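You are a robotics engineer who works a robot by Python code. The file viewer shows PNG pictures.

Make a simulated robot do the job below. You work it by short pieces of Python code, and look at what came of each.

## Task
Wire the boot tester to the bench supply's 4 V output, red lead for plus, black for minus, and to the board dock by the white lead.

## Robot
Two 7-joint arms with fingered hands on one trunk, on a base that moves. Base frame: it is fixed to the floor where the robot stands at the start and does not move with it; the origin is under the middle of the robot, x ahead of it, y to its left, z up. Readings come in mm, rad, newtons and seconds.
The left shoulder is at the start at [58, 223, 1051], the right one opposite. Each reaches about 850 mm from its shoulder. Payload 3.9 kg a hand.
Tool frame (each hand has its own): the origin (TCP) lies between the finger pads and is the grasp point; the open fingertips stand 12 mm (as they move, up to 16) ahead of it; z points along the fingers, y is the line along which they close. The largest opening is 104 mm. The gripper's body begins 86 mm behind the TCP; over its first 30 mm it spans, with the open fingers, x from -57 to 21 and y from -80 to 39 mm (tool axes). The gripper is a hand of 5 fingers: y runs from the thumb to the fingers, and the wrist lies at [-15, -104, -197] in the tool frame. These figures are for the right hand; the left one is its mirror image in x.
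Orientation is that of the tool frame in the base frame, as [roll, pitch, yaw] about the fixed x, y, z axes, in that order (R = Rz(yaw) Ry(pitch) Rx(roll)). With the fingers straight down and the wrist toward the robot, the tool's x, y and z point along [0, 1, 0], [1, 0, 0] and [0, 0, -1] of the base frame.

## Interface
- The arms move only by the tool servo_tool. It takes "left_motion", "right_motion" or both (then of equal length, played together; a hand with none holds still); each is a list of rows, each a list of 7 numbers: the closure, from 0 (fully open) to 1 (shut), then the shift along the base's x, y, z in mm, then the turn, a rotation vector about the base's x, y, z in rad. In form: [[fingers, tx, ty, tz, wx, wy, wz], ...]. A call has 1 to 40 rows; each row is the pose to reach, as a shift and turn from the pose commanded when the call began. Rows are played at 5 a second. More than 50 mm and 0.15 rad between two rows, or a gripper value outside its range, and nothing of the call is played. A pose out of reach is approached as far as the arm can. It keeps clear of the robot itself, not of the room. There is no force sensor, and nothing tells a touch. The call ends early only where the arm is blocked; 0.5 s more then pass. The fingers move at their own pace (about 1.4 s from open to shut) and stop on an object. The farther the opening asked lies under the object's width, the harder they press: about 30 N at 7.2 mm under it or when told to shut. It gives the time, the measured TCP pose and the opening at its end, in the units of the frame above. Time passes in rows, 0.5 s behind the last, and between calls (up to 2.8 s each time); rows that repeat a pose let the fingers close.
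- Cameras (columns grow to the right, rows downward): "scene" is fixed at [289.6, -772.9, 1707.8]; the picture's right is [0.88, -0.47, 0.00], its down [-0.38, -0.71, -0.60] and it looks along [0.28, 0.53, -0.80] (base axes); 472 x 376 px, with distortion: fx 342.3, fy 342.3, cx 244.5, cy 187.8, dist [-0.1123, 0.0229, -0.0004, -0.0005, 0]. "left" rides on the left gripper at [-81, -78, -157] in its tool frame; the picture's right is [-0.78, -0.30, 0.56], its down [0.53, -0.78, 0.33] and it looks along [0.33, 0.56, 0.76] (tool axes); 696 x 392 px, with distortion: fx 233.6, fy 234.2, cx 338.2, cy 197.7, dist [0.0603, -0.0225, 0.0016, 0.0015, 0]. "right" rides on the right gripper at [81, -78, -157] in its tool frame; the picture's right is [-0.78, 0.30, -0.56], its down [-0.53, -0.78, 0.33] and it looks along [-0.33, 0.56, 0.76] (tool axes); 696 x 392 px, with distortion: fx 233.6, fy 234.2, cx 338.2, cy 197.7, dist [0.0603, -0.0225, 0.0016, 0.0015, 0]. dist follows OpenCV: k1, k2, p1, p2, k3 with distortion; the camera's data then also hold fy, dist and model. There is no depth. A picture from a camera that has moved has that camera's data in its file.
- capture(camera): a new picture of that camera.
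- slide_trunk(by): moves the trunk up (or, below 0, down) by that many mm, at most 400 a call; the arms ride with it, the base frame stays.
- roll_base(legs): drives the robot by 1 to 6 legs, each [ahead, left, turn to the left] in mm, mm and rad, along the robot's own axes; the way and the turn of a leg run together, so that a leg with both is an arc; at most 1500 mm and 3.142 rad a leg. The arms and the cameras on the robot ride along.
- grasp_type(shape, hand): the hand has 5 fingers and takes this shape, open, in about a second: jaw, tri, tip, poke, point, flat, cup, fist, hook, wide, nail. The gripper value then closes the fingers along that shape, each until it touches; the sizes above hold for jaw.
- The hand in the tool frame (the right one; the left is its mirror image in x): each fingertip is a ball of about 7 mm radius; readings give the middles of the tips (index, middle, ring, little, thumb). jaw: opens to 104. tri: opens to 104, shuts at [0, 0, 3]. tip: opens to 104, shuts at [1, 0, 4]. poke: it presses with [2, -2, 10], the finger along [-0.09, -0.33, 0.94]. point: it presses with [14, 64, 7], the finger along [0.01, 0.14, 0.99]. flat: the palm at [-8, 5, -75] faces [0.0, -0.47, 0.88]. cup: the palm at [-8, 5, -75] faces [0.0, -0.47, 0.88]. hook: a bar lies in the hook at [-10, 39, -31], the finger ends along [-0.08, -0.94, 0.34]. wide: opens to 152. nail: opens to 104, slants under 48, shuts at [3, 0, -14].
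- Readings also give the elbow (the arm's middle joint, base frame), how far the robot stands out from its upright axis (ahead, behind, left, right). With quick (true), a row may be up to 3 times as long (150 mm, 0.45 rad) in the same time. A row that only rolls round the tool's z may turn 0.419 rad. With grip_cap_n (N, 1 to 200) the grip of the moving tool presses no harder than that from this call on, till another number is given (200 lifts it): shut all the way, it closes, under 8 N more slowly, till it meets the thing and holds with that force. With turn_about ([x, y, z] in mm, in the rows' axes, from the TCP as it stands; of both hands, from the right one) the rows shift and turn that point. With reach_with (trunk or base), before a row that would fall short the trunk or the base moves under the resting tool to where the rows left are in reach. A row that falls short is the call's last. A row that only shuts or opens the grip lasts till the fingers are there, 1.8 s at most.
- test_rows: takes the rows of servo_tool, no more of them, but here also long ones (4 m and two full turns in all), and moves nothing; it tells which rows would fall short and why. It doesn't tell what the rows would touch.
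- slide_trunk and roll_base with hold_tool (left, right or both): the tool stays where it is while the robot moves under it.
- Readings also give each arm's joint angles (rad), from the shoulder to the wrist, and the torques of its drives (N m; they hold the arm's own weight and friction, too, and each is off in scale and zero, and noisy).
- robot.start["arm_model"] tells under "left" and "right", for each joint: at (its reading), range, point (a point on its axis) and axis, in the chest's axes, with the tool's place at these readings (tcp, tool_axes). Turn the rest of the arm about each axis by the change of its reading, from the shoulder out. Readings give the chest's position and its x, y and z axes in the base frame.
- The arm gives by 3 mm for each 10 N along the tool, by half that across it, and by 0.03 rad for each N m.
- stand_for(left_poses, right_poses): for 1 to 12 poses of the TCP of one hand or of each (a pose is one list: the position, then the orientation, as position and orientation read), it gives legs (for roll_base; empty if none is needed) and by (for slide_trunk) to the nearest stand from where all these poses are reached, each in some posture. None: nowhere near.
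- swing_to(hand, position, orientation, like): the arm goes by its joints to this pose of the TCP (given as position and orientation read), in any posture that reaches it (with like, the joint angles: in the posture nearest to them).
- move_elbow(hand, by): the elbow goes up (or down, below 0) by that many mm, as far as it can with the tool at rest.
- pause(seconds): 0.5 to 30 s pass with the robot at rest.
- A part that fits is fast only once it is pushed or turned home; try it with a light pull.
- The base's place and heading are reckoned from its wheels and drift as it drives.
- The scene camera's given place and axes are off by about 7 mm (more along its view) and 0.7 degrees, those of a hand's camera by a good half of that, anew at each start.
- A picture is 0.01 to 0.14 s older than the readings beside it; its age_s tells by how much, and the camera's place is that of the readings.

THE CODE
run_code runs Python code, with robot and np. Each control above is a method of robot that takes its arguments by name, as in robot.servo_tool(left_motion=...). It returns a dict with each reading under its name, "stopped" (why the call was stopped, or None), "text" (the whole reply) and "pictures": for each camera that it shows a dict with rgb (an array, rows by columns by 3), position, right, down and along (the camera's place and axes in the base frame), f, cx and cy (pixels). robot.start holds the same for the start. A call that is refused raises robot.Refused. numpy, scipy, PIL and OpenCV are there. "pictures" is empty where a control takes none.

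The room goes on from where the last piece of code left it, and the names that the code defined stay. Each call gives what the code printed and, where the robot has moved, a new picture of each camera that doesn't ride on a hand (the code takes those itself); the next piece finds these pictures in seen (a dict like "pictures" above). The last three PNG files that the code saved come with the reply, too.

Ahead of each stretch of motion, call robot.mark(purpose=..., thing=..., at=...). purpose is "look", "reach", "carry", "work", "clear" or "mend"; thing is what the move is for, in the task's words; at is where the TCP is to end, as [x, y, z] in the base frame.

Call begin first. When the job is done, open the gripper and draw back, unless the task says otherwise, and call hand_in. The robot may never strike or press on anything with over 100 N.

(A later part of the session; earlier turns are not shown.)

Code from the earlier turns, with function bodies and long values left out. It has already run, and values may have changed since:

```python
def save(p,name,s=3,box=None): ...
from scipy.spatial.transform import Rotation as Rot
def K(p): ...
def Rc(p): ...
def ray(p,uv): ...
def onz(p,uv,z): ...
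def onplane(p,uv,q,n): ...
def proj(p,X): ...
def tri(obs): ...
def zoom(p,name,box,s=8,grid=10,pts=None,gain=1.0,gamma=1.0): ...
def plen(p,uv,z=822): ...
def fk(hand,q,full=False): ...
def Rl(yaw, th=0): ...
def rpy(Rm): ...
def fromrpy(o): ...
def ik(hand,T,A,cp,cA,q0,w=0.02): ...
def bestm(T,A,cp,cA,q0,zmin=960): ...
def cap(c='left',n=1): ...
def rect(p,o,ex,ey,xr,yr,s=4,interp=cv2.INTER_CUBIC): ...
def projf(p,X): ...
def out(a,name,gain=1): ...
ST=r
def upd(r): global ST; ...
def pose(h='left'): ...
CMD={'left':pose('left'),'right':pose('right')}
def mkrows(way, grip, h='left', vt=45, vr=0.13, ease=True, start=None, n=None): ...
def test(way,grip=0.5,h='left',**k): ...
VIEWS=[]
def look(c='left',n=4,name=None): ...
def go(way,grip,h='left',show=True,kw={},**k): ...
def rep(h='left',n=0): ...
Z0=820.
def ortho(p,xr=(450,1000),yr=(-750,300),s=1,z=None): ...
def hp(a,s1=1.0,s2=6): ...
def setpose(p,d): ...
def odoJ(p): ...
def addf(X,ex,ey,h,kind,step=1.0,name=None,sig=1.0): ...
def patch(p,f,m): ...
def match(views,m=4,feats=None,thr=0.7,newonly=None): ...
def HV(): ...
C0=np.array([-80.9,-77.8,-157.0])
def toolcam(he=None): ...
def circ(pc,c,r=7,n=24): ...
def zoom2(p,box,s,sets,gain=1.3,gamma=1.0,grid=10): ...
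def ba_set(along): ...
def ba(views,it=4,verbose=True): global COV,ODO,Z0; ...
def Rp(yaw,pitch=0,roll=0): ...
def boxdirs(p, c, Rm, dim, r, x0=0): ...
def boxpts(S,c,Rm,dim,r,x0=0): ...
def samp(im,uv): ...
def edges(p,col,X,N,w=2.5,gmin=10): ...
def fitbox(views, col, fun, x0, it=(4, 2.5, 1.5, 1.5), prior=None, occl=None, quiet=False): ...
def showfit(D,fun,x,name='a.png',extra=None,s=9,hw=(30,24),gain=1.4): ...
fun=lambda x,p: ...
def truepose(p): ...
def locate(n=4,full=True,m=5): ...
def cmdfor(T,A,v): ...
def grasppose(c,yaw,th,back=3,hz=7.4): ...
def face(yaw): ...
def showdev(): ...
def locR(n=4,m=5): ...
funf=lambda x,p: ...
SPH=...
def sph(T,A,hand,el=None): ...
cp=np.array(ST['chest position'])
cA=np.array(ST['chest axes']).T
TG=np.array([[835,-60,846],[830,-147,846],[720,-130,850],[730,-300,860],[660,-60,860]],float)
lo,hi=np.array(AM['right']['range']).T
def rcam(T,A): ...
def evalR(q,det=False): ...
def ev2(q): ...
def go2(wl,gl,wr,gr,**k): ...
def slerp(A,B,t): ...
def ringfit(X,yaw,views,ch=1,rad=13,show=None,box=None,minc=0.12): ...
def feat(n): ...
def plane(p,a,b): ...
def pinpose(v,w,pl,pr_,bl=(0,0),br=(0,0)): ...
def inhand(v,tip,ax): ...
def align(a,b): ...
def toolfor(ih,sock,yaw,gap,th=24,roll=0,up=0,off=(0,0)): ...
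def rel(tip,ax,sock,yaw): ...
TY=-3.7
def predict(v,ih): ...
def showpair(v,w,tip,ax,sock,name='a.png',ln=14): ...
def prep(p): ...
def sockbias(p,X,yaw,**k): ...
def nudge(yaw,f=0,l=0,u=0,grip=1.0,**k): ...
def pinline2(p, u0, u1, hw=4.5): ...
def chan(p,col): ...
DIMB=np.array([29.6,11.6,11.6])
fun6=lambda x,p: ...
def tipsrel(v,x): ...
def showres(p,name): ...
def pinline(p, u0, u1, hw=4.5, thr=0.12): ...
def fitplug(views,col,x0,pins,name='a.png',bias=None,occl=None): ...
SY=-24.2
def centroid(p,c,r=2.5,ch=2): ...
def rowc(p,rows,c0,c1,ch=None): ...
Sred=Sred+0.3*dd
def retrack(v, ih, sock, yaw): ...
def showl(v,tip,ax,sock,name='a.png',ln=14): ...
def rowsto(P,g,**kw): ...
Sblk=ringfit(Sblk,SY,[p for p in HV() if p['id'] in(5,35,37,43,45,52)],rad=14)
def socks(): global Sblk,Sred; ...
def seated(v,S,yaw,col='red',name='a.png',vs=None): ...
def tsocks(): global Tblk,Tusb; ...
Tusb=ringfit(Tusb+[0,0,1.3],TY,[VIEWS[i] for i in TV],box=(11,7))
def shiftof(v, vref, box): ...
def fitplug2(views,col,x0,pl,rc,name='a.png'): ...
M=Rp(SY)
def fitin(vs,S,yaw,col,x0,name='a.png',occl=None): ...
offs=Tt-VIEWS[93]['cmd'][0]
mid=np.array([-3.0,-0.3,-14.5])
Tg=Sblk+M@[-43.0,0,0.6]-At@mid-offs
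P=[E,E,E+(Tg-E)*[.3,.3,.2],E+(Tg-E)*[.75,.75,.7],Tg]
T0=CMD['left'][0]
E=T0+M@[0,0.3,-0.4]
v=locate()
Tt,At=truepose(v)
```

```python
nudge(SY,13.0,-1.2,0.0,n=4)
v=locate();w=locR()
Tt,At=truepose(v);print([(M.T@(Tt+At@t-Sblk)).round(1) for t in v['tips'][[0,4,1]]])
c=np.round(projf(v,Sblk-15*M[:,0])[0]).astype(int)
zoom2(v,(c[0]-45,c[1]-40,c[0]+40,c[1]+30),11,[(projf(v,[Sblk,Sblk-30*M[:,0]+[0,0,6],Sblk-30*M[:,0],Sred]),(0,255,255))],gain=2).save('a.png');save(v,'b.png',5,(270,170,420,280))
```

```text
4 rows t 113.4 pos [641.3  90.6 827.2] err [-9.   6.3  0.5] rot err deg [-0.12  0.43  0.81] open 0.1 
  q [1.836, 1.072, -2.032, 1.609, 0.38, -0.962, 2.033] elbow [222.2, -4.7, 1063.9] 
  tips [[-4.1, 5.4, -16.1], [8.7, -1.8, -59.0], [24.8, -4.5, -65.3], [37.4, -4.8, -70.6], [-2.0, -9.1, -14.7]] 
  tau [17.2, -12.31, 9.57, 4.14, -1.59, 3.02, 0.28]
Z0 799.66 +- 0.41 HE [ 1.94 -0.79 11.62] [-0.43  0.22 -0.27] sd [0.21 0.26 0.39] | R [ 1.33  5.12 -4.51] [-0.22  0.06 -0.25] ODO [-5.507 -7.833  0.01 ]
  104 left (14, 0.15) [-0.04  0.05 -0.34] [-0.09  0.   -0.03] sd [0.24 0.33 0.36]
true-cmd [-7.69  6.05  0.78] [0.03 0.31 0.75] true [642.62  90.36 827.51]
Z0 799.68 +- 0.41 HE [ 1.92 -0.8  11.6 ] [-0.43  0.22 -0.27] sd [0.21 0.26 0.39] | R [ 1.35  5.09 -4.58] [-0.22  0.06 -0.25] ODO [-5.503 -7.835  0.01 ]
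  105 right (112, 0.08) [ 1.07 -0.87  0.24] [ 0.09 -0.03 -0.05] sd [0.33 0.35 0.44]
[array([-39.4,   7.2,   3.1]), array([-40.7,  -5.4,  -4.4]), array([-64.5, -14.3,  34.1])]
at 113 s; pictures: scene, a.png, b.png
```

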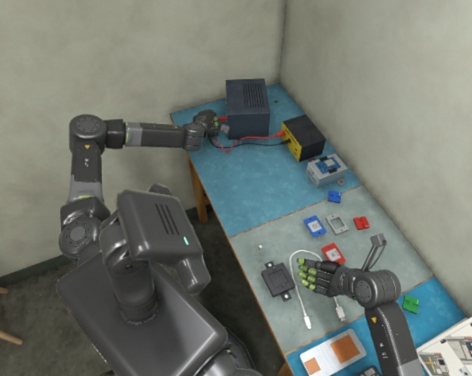

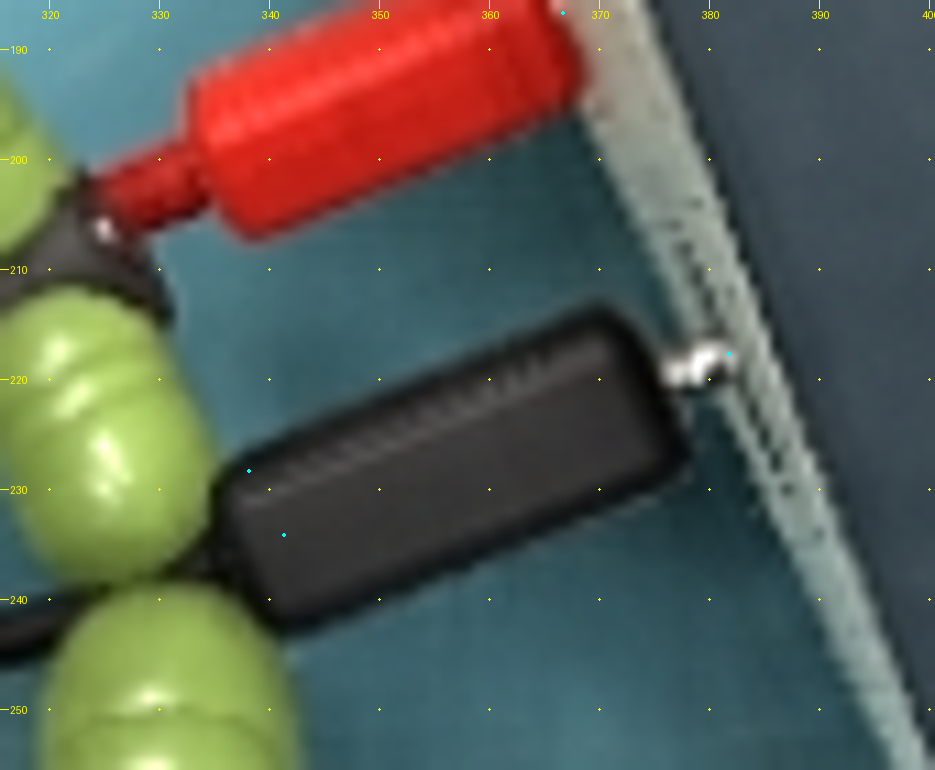

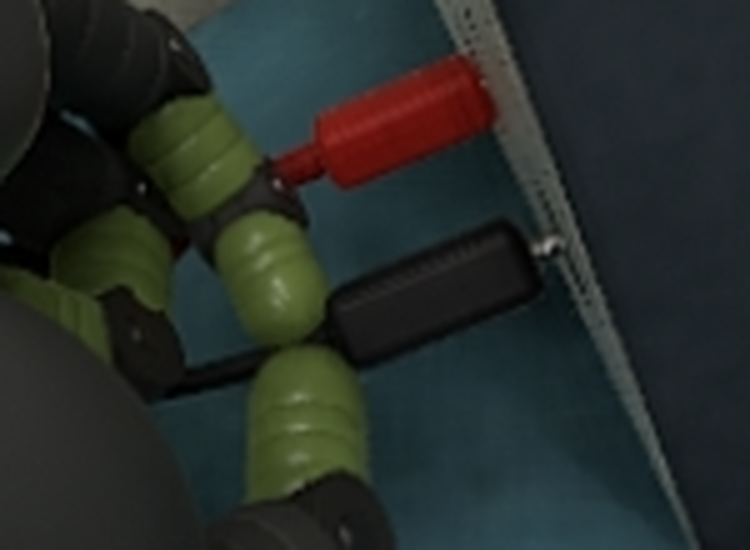

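```python
print([k for k in ST.keys() if k!='text'])
def force(q,dt,pt=(-3,0,-14.5)):
    t,a,P=fk('left',np.array(q),True);J=[]
    for i in range(7):
        q2=np.array(q,float);q2[i]+=1e-4;t2,a2=fk('left',q2)[:2]
        J.append(np.r_[cA@((t2+a2@pt)-(t+a@pt))/1e-4/1000,cA@Rot.from_matrix(a2@a.T).as_rotvec()/1e-4])
    J=np.array(J);F=np.linalg.lstsq(J[:,:3],dt,rcond=None)[0];return (M.T@F).round(1),(J[:,:3]@F-dt).round(2)
t0=np.mean([[15.08,-4.39,5.71,0.03,-0.91,0.16,-0.1],[14.12,-4.2,5.76,0.38,-0.87,0.29,0.0],[14.9,-4.12,5.99,0.1,-0.89,0.29,-0.11]],0)
q=[1.836,1.072,-2.032,1.609,0.38,-0.962,2.033]
for t in ([15.58,-8.69,6.78,3.0,-1.19,2.04,0.14],[15.76,-10.8,7.66,3.26,-1.17,2.59,0.01],[17.2,-12.31,9.57,4.14,-1.59,3.02,0.28]): print(force(q,np.array(t)-t0))
# supply edges: now against before
ims=[]
for p in (VIEWS[93],v):
    ex,ey=face(SY);n=np.cross(ex,ey)
    ims.append(rect(p,np.array([664,43,Z0]),M[:,0],[0,0,1],(-30,190),(-20,140),3.5))
out(np.hstack(ims),'a.png',2)
```

```text
['stopped', 't', 'left_position', 'left_orientation', 'left_opening', 'left_shape', 'left_fingertips', 'left_joint angles', 'left_joint torques', 'left_elbow', 'right_position', 'right_orientation', 'right_opening', 'right_shape', 'right_fingertips', 'right_joint angles', 'right_joint torques', 'right_elbow', "left joints allow a turn about the tool's z of", 'trunk travel left (down, up)', 'robot x, y, heading', 'stands out', 'chest position', 'chest axes', 'pictures']
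(array([ 6.8, -2.8, -0.1]), array([-0.28, -0.01,  0.48, -0.06,  0.3 , -0.25, -0.08]))
(array([11.8, -0.2, -1.6]), array([-0.18,  0.04,  0.28, -0.01,  0.1 , -0.07,  0.14]))
(array([13.9, -1.5,  1.1]), array([ 0.1 , -0.04, -0.08, -0.04,  0.2 , -0.01, -0.03]))
at 113 s; pictures: a.png
```

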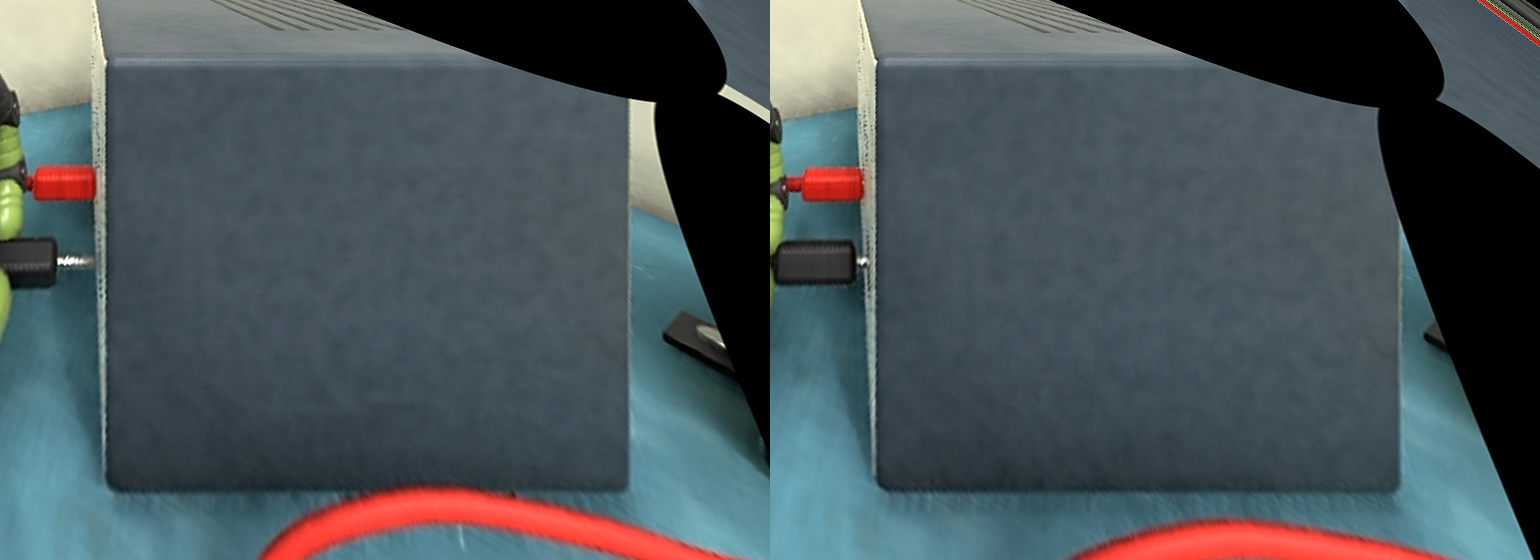

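```python
nudge(SY,7.0,-1.6,0.3,n=3)
v=locate();w=locR()
Tt,At=truepose(v);print([(M.T@(Tt+At@t-Sblk)).round(1) for t in v['tips'][[0,4,1]]]);print(force(ST['left_joint angles'],np.array(ST['left_joint torques'])-t0))
c=np.round(projf(v,Sblk-15*M[:,0])[0]).astype(int)
zoom2(v,(c[0]-45,c[1]-40,c[0]+40,c[1]+30),11,[(projf(v,[Sblk,Sblk-30*M[:,0]+[0,0,6],Sblk-30*M[:,0],Sred]),(0,255,255))],gain=2).save('a.png')
out(np.hstack([rect(p,np.array([664,43,Z0]),M[:,0],[0,0,1],(-40,170),(-20,140),3.5) for p in (VIEWS[93],v)]),'b.png',2)
```

```text
3 rows t 114.3 pos [643.9  88.7 828.7] err [-12.1   8.7   1.7] rot err deg [0.09 0.24 1.01] open 0.1 
  q [1.833, 1.059, -2.025, 1.607, 0.384, -0.977, 2.035] elbow [228.8, -4.7, 1062.4] 
  tips [[-4.1, 5.4, -16.1], [8.7, -1.8, -59.0], [24.8, -4.5, -65.3], [37.4, -4.8, -70.6], [-2.0, -9.1, -14.7]] 
  tau [18.59, -15.99, 10.06, 6.02, -1.53, 4.36, 0.4]
Z0 799.69 +- 0.41 HE [ 1.91 -0.79 11.61] [-0.43  0.22 -0.27] sd [0.21 0.26 0.39] | R [ 1.33  5.09 -4.57] [-0.22  0.06 -0.25] ODO [-5.484 -7.845  0.01 ]
  106 left (15, 0.08) [-0.55  0.26 -0.33] [-0.05 -0.02 -0.04] sd [0.24 0.32 0.35]
true-cmd [-10.46   7.66   1.12] [0.09 0.32 1.04] true [645.58  87.64 828.15]
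Z0 799.7 +- 0.41 HE [ 1.9  -0.79 11.61] [-0.43  0.22 -0.27] sd [0.21 0.26 0.39] | R [ 1.35  5.08 -4.6 ] [-0.22  0.05 -0.25] ODO [-5.48  -7.837  0.01 ]
  107 right (112, 0.08) [ 0.66 -0.67  0.18] [ 0.1  -0.04 -0.04] sd [0.33 0.35 0.44]
[array([-35.6,   6. ,   3.7]), array([-36.8,  -6.6,  -3.8]), array([-60.5, -15.7,  34.7])]
(array([19.6, -3. ,  1.3]), array([-0.52,  0.12,  0.77, -0.01,  0.03, -0.14, -0.03]))
at 114 s; pictures: scene, a.png, b.png
```

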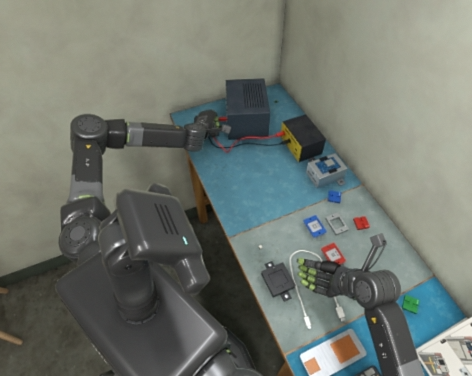

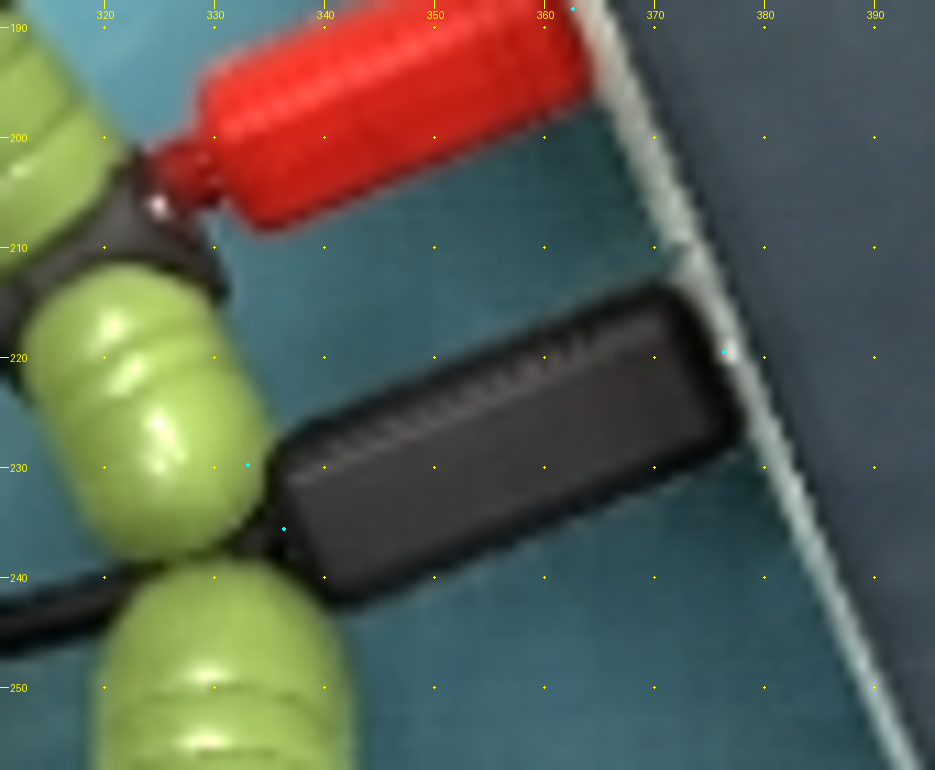

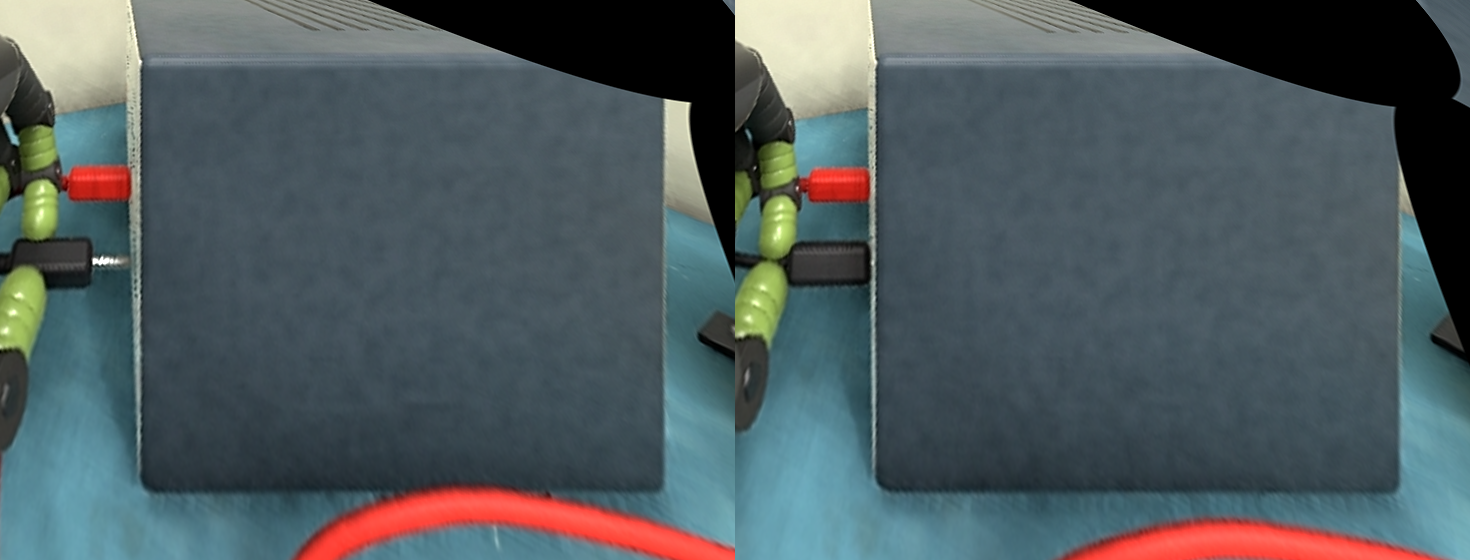

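```python
W1=np.array([556,-641,Z0+4.]);W2=np.array([645,-665,Z0+4.])
Dport=feat('Dport');print(Dport,Tusb)
for nm,X in (('W1',W1),('W2',W2),('D',Dport),('U',Tusb)):
    o=[]
    for p in VIEWS:
        c=(X-p['position'])@Rc(p)
        if c[2]<30 or np.hypot(c[0],c[1])/c[2]>1.7: continue
        u=projf(p,X)[0];H_,W_=p['rgb'].shape[:2]
        if 5<u[0]<W_-5 and 5<u[1]<H_-5: o.append((p['id'],p['cam'][0],int(np.linalg.norm(c)),u.round().astype(int).tolist()))
    print(nm,o)
```

```text
[ 827.144 -258.413  843.161] [ 833.724 -145.804  841.793]
W1 [(1, 'r', 441, [114, 273]), (2, 's', 951, [311, 322]), (6, 'r', 615, [382, 258]), (10, 'r', 440, [112, 273]), (13, 'r', 297, [468, 218]), (15, 'r', 297, [468, 219]), (17, 'r', 297, [468, 219]), (19, 'r', 297, [468, 219]), (21, 'r', 297, [468, 218]), (23, 'r', 297, [468, 218]), (25, 'r', 297, [468, 219]), (27, 'r', 297, [468, 218]), (29, 'r', 297, [468, 218]), (31, 'r', 297, [468, 218]), (34, 'r', 298, [468, 218]), (36, 'r', 298, [469, 218]), (38, 'r', 298, [469, 218]), (41, 'r', 298, [469, 218]), (42, 's', 951, [311, 322]), (44, 'r', 298, [469, 218]), (46, 'r', 298, [469, 218]), (48, 'r', 298, [469, 218]), (50, 'r', 298, [469, 218]), (53, 'r', 298, [469, 218]), (59, 'r', 298, [469, 217]), (61, 'r', 298, [469, 217]), (63, 'r', 298, [468, 218]), (66, 'r', 298, [468, 218]), (68, 'r', 298, [468, 218]), (70, 'r', 298, [468, 218]), (73, 'r', 298, [468, 218]), (75, 'r', 298, [468, 218]), (77, 'r', 298, [468, 218]), (79, 'r', 298, [468, 217]), (81, 'r', 298, [468, 218]), (83, 'r', 298, [468, 218]), (86, 'r', 298, [468, 218]), (88, 'r', 298, [468, 218]), (90, 'r', 298, [468, 218]), (92, 'r', 298, [468, 218]), (94, 'r', 298, [468, 218]), (96, 'r', 298, [468, 218]), (98, 'r', 298, [469, 217]), (100, 'r', 298, [469, 217]), (102, 'r', 298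, [468, 218]), (105, 'r', 298, [470, 217]), (107, 'r', 298, [470, 216])]
W2 [(1, 'r', 445, [192, 240]), (2, 's', 977, [344, 313]), (6, 'r', 669, [395, 232]), (10, 'r', 443, [191, 240]), (13, 'r', 270, [505, 133]), (15, 'r', 269, [506, 134]), (17, 'r', 270, [506, 134]), (19, 'r', 270, [506, 134]), (21, 'r', 270, [506, 133]), (23, 'r', 270, [506, 132]), (25, 'r', 269, [506, 134]), (27, 'r', 270, [505, 133]), (29, 'r', 270, [506, 133]), (31, 'r', 270, [506, 133]), (34, 'r', 270, [505, 133]), (36, 'r', 270, [507, 133]), (38, 'r', 271, [507, 133]), (41, 'r', 270, [508, 133]), (42, 's', 977, [344, 313]), (44, 'r', 270, [508, 133]), (46, 'r', 270, [507, 133]), (48, 'r', 270, [507, 133]), (50, 'r', 270, [507, 133]), (53, 'r', 270, [507, 133]), (59, 'r', 271, [507, 132]), (61, 'r', 271, [507, 132]), (63, 'r', 271, [506, 133]), (66, 'r', 271, [506, 133]), (68, 'r', 270, [506, 133]), (70, 'r', 270, [505, 133]), (73, 'r', 270, [505, 133]), (75, 'r', 270, [506, 133]), (77, 'r', 270, [506, 133]), (79, 'r', 271, [506, 132]), (81, 'r', 270, [505, 133]), (83, 'r', 271, [506, 133]), (86, 'r', 271, [506, 133]), (88, 'r', 271, [506, 133]), (90, 'r', 271, [506, 133]), (92, 'r', 271, [506, 133]), (94, 'r', 271, [506, 133]), (96, 'r', 271, [506, 133]), (98, 'r', 271, [507, 132]), (100, 'r', 271, [507, 132]), (102, 'r', 271, [506, 133]), (105, 'r', 272, [508, 131]), (107, 'r', 272, [508, 131])]
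D [(0, 'l', 492, [359, 223]), (2, 's', 1140, [315, 173]), (3, 'l', 406, [403, 188]), (4, 'l', 286, [514, 245]), (5, 'l', 556, [477, 84]), (6, 'r', 649, [306, 83]), (7, 'l', 199, [581, 251]), (8, 'l', 181, [616, 246]), (9, 'l', 181, [616, 245]), (11, 'l', 200, [574, 267]), (13, 'r', 435, [103, 8]), (15, 'r', 434, [103, 8]), (17, 'r', 434, [103, 8]), (19, 'r', 434, [103, 7]), (21, 'r', 435, [103, 6]), (23, 'r', 435, [103, 6]), (25, 'r', 434, [102, 9]), (27, 'r', 435, [103, 8]), (28, 'l', 251, [328, 128]), (29, 'r', 433, [102, 7]), (30, 'l', 233, [320, 108]), (31, 'r', 434, [102, 6]), (32, 'l', 232, [319, 107]), (33, 'l', 252, [334, 131]), (34, 'r', 434, [102, 8]), (36, 'r', 433, [102, 7]), (38, 'r', 433, [103, 6]), (41, 'r', 433, [102, 6]), (42, 's', 1140, [315, 173]), (44, 'r', 433, [102, 6]), (46, 'r', 433, [102, 7]), (48, 'r', 433, [102, 7]), (50, 'r', 433, [102, 7]), (53, 'r', 433, [102, 7]), (59, 'r', 433, [103, 6]), (61, 'r', 434, [103, 6]), (62, 'l', 290, [383, 45]), (63, 'r', 434, [102, 7]), (64, 'l', 277, [384, 13]), (65, 'l', 284, [388, 38]), (66, 'r', 434, [102, 7]), (68, 'r', 434, [102, 7]), (70, 'r', 434, [102, 7]), (73, 'r', 434, [102, 7]), (75, 'r', 434, [102, 7]), (77, 'r', 434, [102, 7]), (79, 'r', 434, [102, 6]), (81, 'r', 434, [102, 7]), (83, 'r', 434, [102, 7]), (86, 'r', 434, [102, 7]), (88, 'r', 434, [103, 7]), (90, 'r', 434, [102, 7]), (92, 'r', 434, [102, 7]), (94, 'r', 434, [102, 7]), (96, 'r', 434, [102, 7]), (98, 'r', 433, [103, 6]), (100, 'r', 434, [103, 6]), (102, 'r', 434, [102, 7])]
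U [(0, 'l', 554, [317, 229]), (2, 's', 1199, [298, 150]), (3, 'l', 464, [359, 157]), (4, 'l', 334, [469, 156]), (5, 'l', 540, [420, 122]), (6, 'r', 669, [266, 46]), (7, 'l', 254, [513, 118]), (8, 'l', 238, [530, 99]), (9, 'l', 238, [530, 98]), (11, 'l', 252, [509, 131]), (12, 'l', 184, [489, 332]), (13, 'r', 533, [56, 28]), (14, 'l', 139, [454, 351]), (15, 'r', 532, [56, 28]), (16, 'l', 136, [448, 356]), (17, 'r', 532, [56, 28]), (18, 'l', 135, [432, 362]), (19, 'r', 532, [56, 28]), (20, 'l', 134, [415, 370]), (21, 'r', 532, [56, 27]), (22, 'l', 134, [405, 370]), (23, 'r', 533, [57, 27]), (24, 'l', 135, [408, 367]), (25, 'r', 532, [56, 29]), (26, 'l', 184, [418, 338]), (27, 'r', 533, [56, 28]), (28, 'l', 321, [247, 113]), (29, 'r', 531, [55, 27]), (30, 'l', 305, [229, 97]), (31, 'r', 531, [55, 27]), (32, 'l', 303, [228, 95]), (33, 'l', 317, [250, 117]), (34, 'r', 532, [55, 28]), (36, 'r', 530, [55, 27]), (38, 'r', 531, [56, 27]), (41, 'r', 530, [55, 27]), (42, 's', 1199, [298, 150]), (44, 'r', 530, [55, 27]), (46, 'r', 530, [55, 27]), (48, 'r', 531, [55, 27]), (50, 'r', 530, [55, 27]), (53, 'r', 530, [55, 27]), (59, 'r', 531, [56, 27]), (61, 'r', 531, [55, 27]), (62, 'l', 290, [284, 91]), (63, 'r', 531, [55, 27]), (64, 'l', 276, [275, 67]), (65, 'l', 283, [285, 87]), (66, 'r', 531, [56, 27]), (67, 'l', 153, [460, 265]), (68, 'r', 532, [55, 28]), (69, 'l', 136, [406, 275]), (70, 'r', 532, [55, 28]), (71, 'l', 136, [396, 279]), (72, 'l', 136, [390, 281]), (73, 'r', 532, [55, 28]), (74, 'l', 139, [359, 291]), (75, 'r', 532, [56, 28]), (76, 'l', 137, [381, 284]), (77, 'r', 532, [56, 28]), (78, 'l', 135, [366, 288]), (79, 'r', 532, [56, 27]), (80, 'l', 195, [446, 284]), (81, 'r', 532, [56, 28]), (82, 'l', 370, [294, 42]), (83, 'r', 531, [55, 28]), (84, 'l', 361, [280, 18]), (85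, 'l', 366, [294, 35]), (86, 'r', 532, [56, 28]), (88, 'r', 531, [56, 27]), (90, 'r', 531, [55, 28]), (92, 'r', 531, [56, 28]), (94, 'r', 531, [55, 28]), (96, 'r', 531, [55, 28]), (98, 'r', 531, [56, 26]), (100, 'r', 531, [56, 27]), (102, 'r', 531, [55, 28]), (105, 'r', 530, [56, 25]), (107, 'r', 531, [56, 25])]
at 114 s; pictures: none, as the robot has not moved
```

```python
ids=[1,10,107]
ims=[rect(VIEWS[i],np.array([600,-640,Z0+5]),[1,0,0],[0,1,0],(-80,80),(-70,50),4) for i in (10,1)]+[rect(VIEWS[102],np.array([600,-640,Z0+5]),[1,0,0],[0,1,0],(-80,80),(-70,50),4)]
out(np.hstack(ims),'a.png',1.1)
ex,ey=face(TY)
ims=[rect(VIEWS[i],Dport,ex,ey,(-45,45),(-45,25),6) for i in (4,7,8,28,30,32)]
out(np.vstack([np.hstack(ims[:3]),np.hstack(ims[3:])]),'b.png',1.5)
ims=[rect(VIEWS[i],Tusb,ex,ey,(-25,25),(-20,20),10) for i in (7,8,12,26,67,80)]
out(np.vstack([np.hstack(ims[:3]),np.hstack(ims[3:])]),'c.png',1.5)
```

```text
at 114 s; pictures: a.png, b.png, c.png
```

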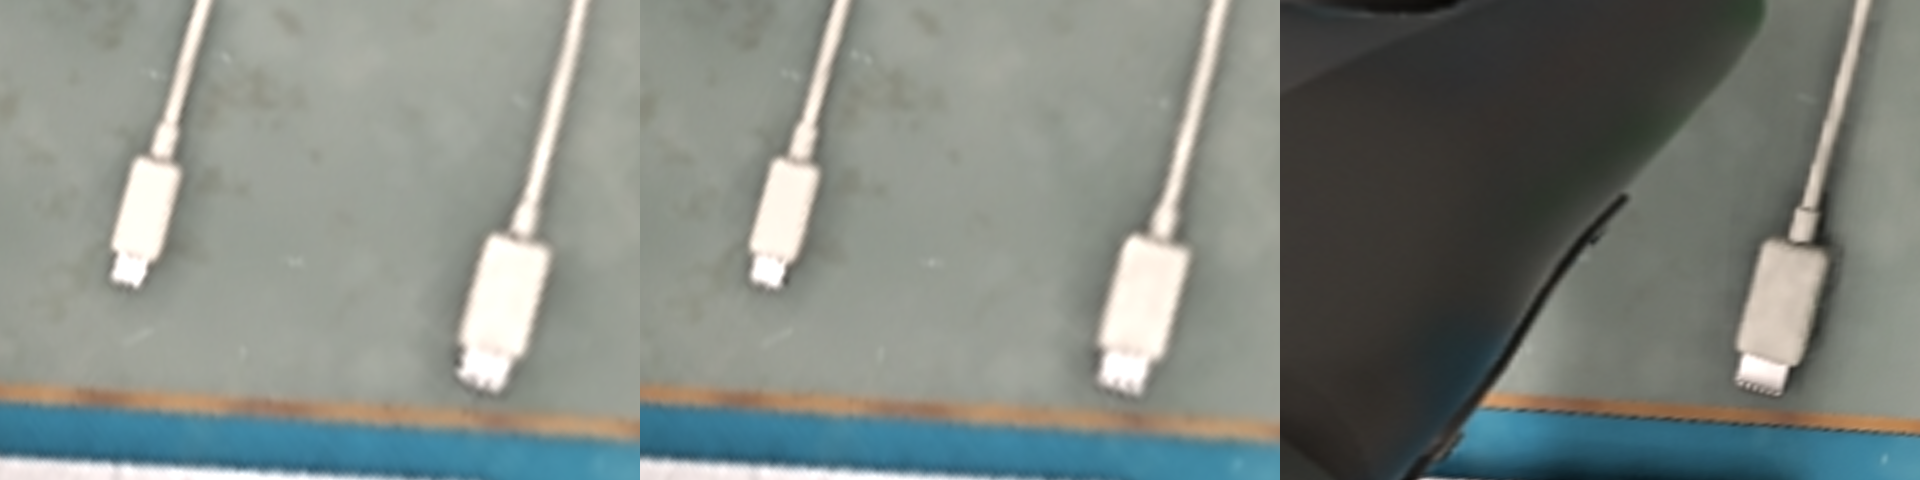

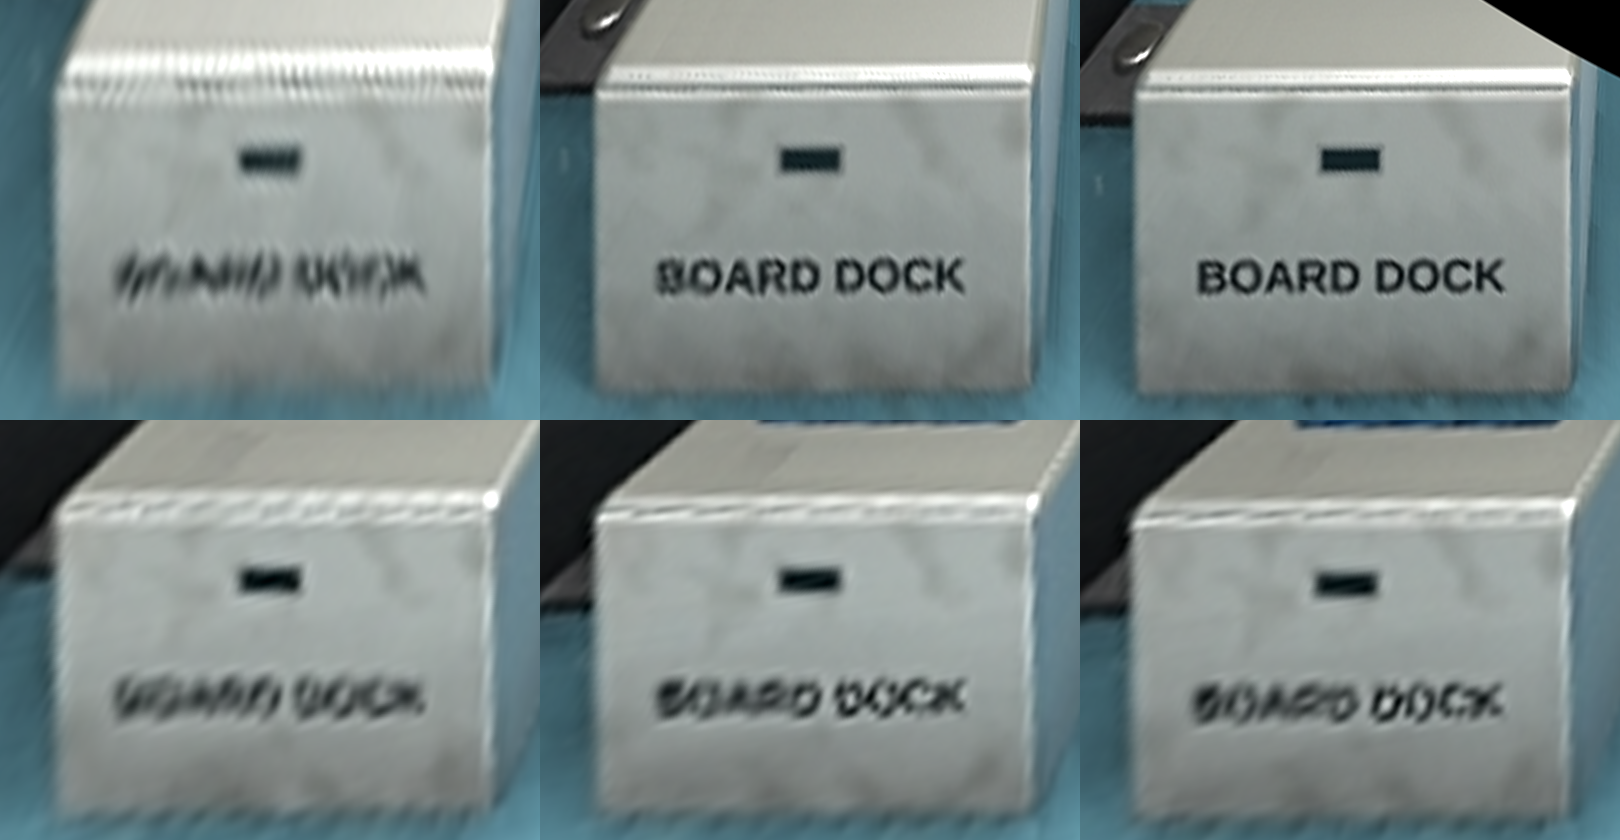

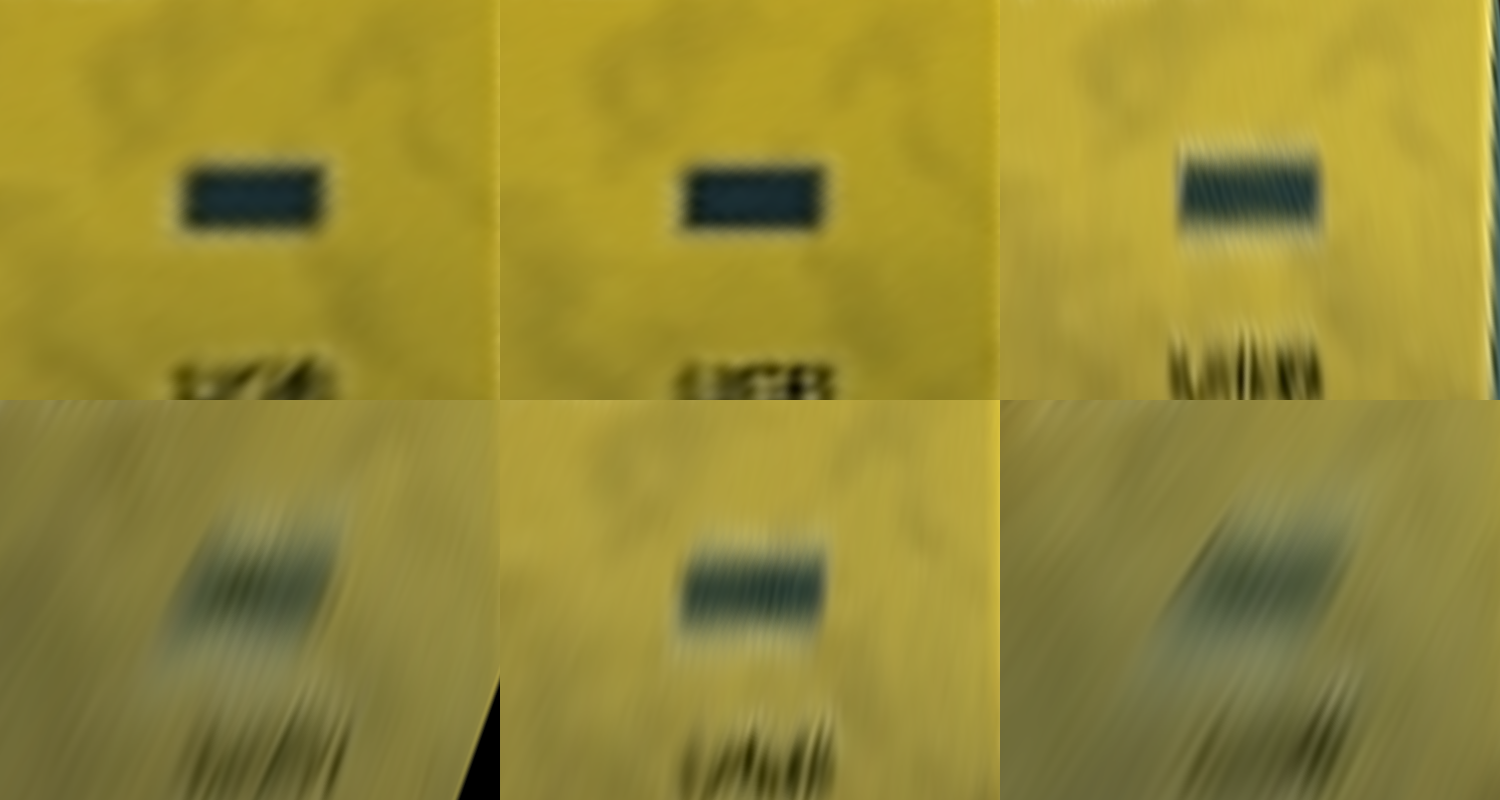

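```python
save(VIEWS[4],'a.png',2.2)
s=look('scene');save(s,'b.png',7,(270,100,420,230))
a=rect(VIEWS[10],np.array([680,-480,Z0+2]),[1,0,0],[0,1,0],(-220,260),(-260,260),2);out(a,'c.png',1.1)
```

```text
at 114 s; pictures: a.png, b.png, c.png
```

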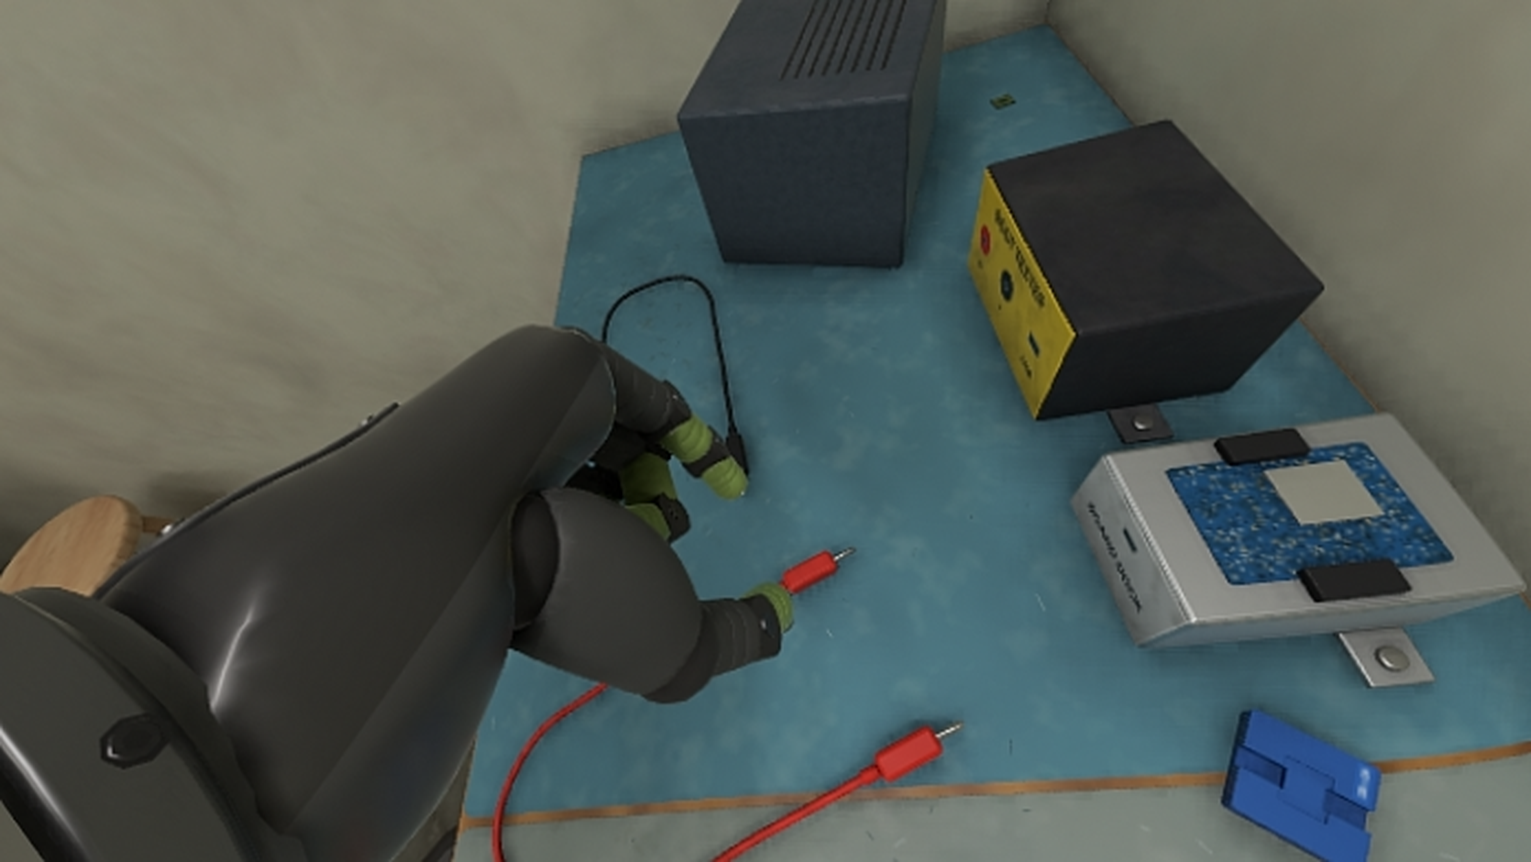

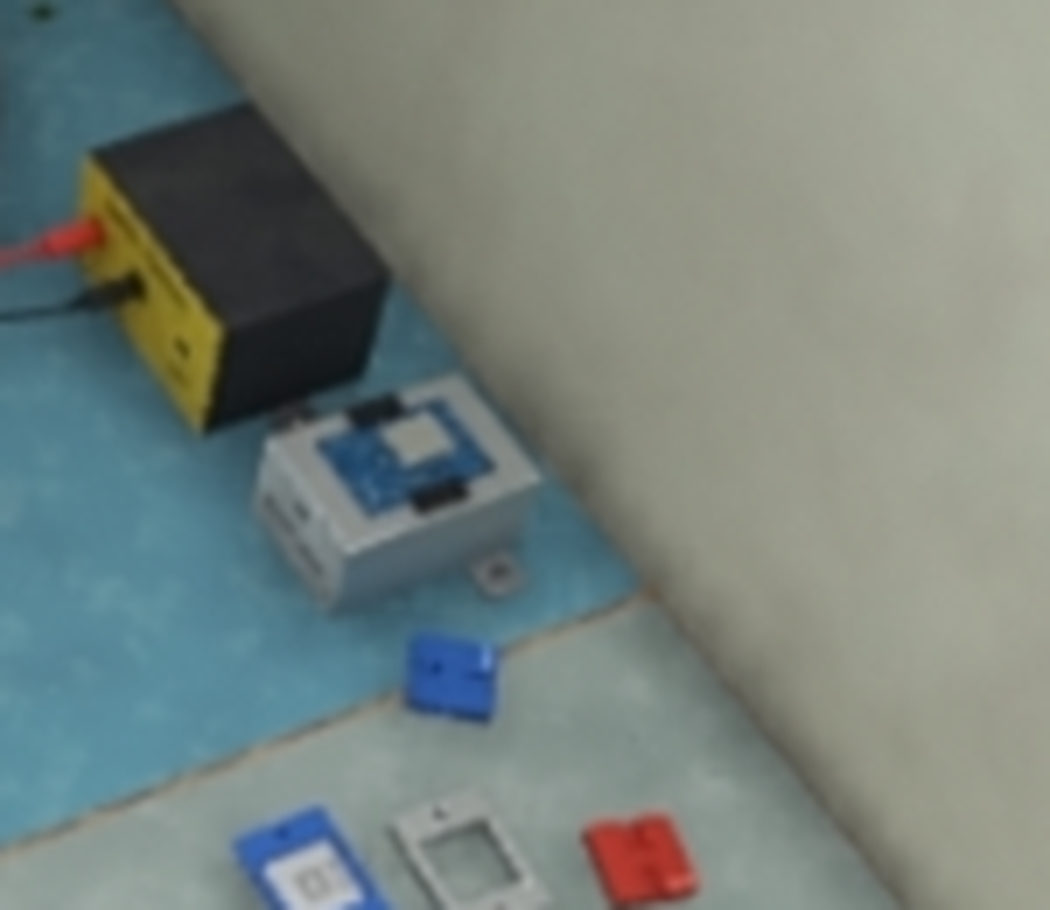

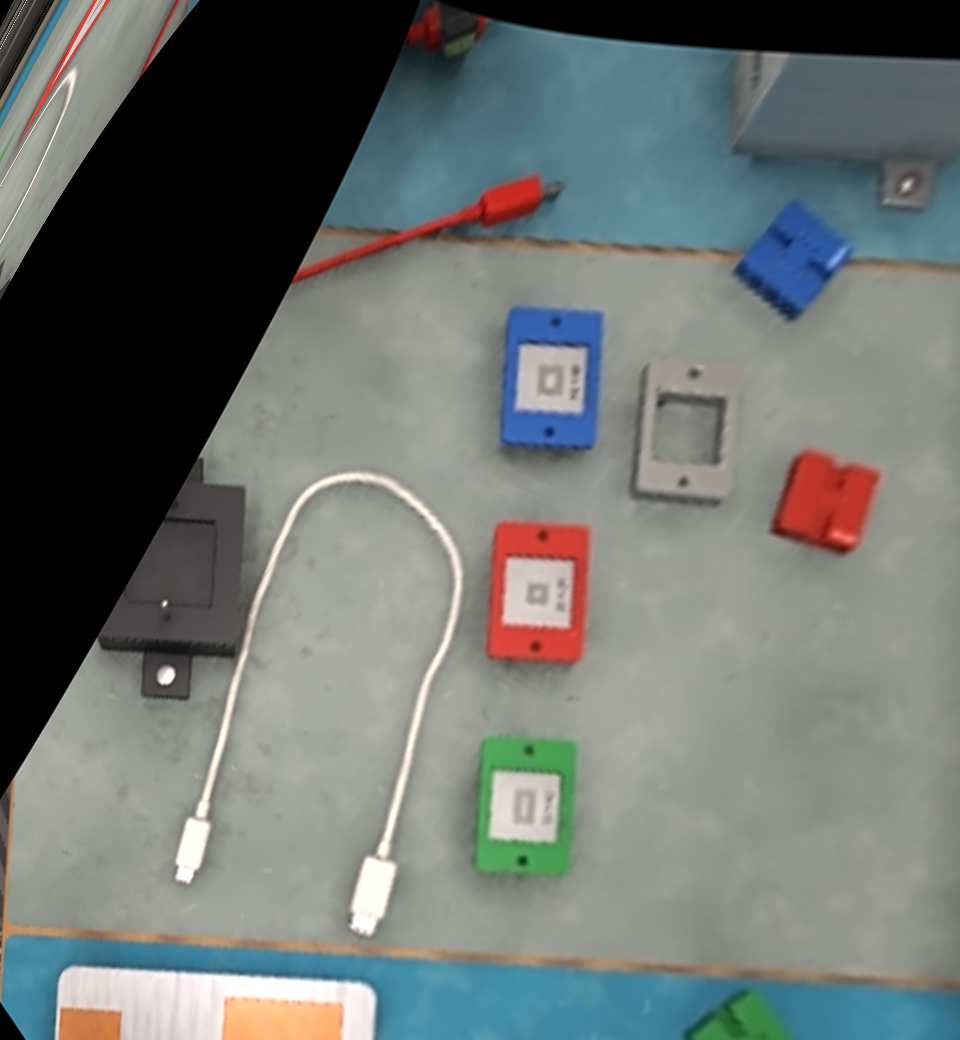

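```python
save(s,'a.png',3);save(VIEWS[1],'b.png',2);save(VIEWS[6],'c.png',2)
print(SPH.round(0),TG,C0,lo,hi,cp,ST['chest position'],ST['right_joint angles'],ST['right_elbow'],ST['trunk travel left (down, up)'],ST['robot x, y, heading'])
```

```text
[[   0.    0.    0.   14.]
 [ -20.    8.   -5.   16.]
 [ -40.   10.  -15.   16.]
 [  -5.   30.  -30.   22.]
 [ -35.   28.  -40.   22.]
 [   0.  -25.  -30.   18.]
 [   0.  -35.  -65.   24.]
 [  -5.   10.  -75.   32.]
 [ -32.    5.  -85.   30.]
 [ -15.  -25. -110.   42.]
 [ -15.  -60. -140.   45.]
 [ -15. -104. -197.   60.]
 [  81.  -78. -157.   28.]
 [  45.  -85. -165.   20.]] [[ 835.  -60.  846.]
 [ 830. -147.  846.]
 [ 720. -130.  850.]
 [ 730. -300.  860.]
 [ 660.  -60.  860.]] [ -80.9  -77.8 -157. ] [-1.152 -0.401 -2.566  0.035 -2.862 -2.007 -3.002] [2.967 2.566 2.566 2.513 2.862 2.007 3.002] [ 200.  -549.7 1055.3] [193.1, -546.9, 1061.9] [1.25, 1.141, -0.977, 2.152, -1.319, 1.203, -1.093] [540.9, -975.7, 993.1] [-179.0, 212.0] [182.5, -558.4, 0.343]
at 114 s; pictures: a.png, b.png, c.png
```

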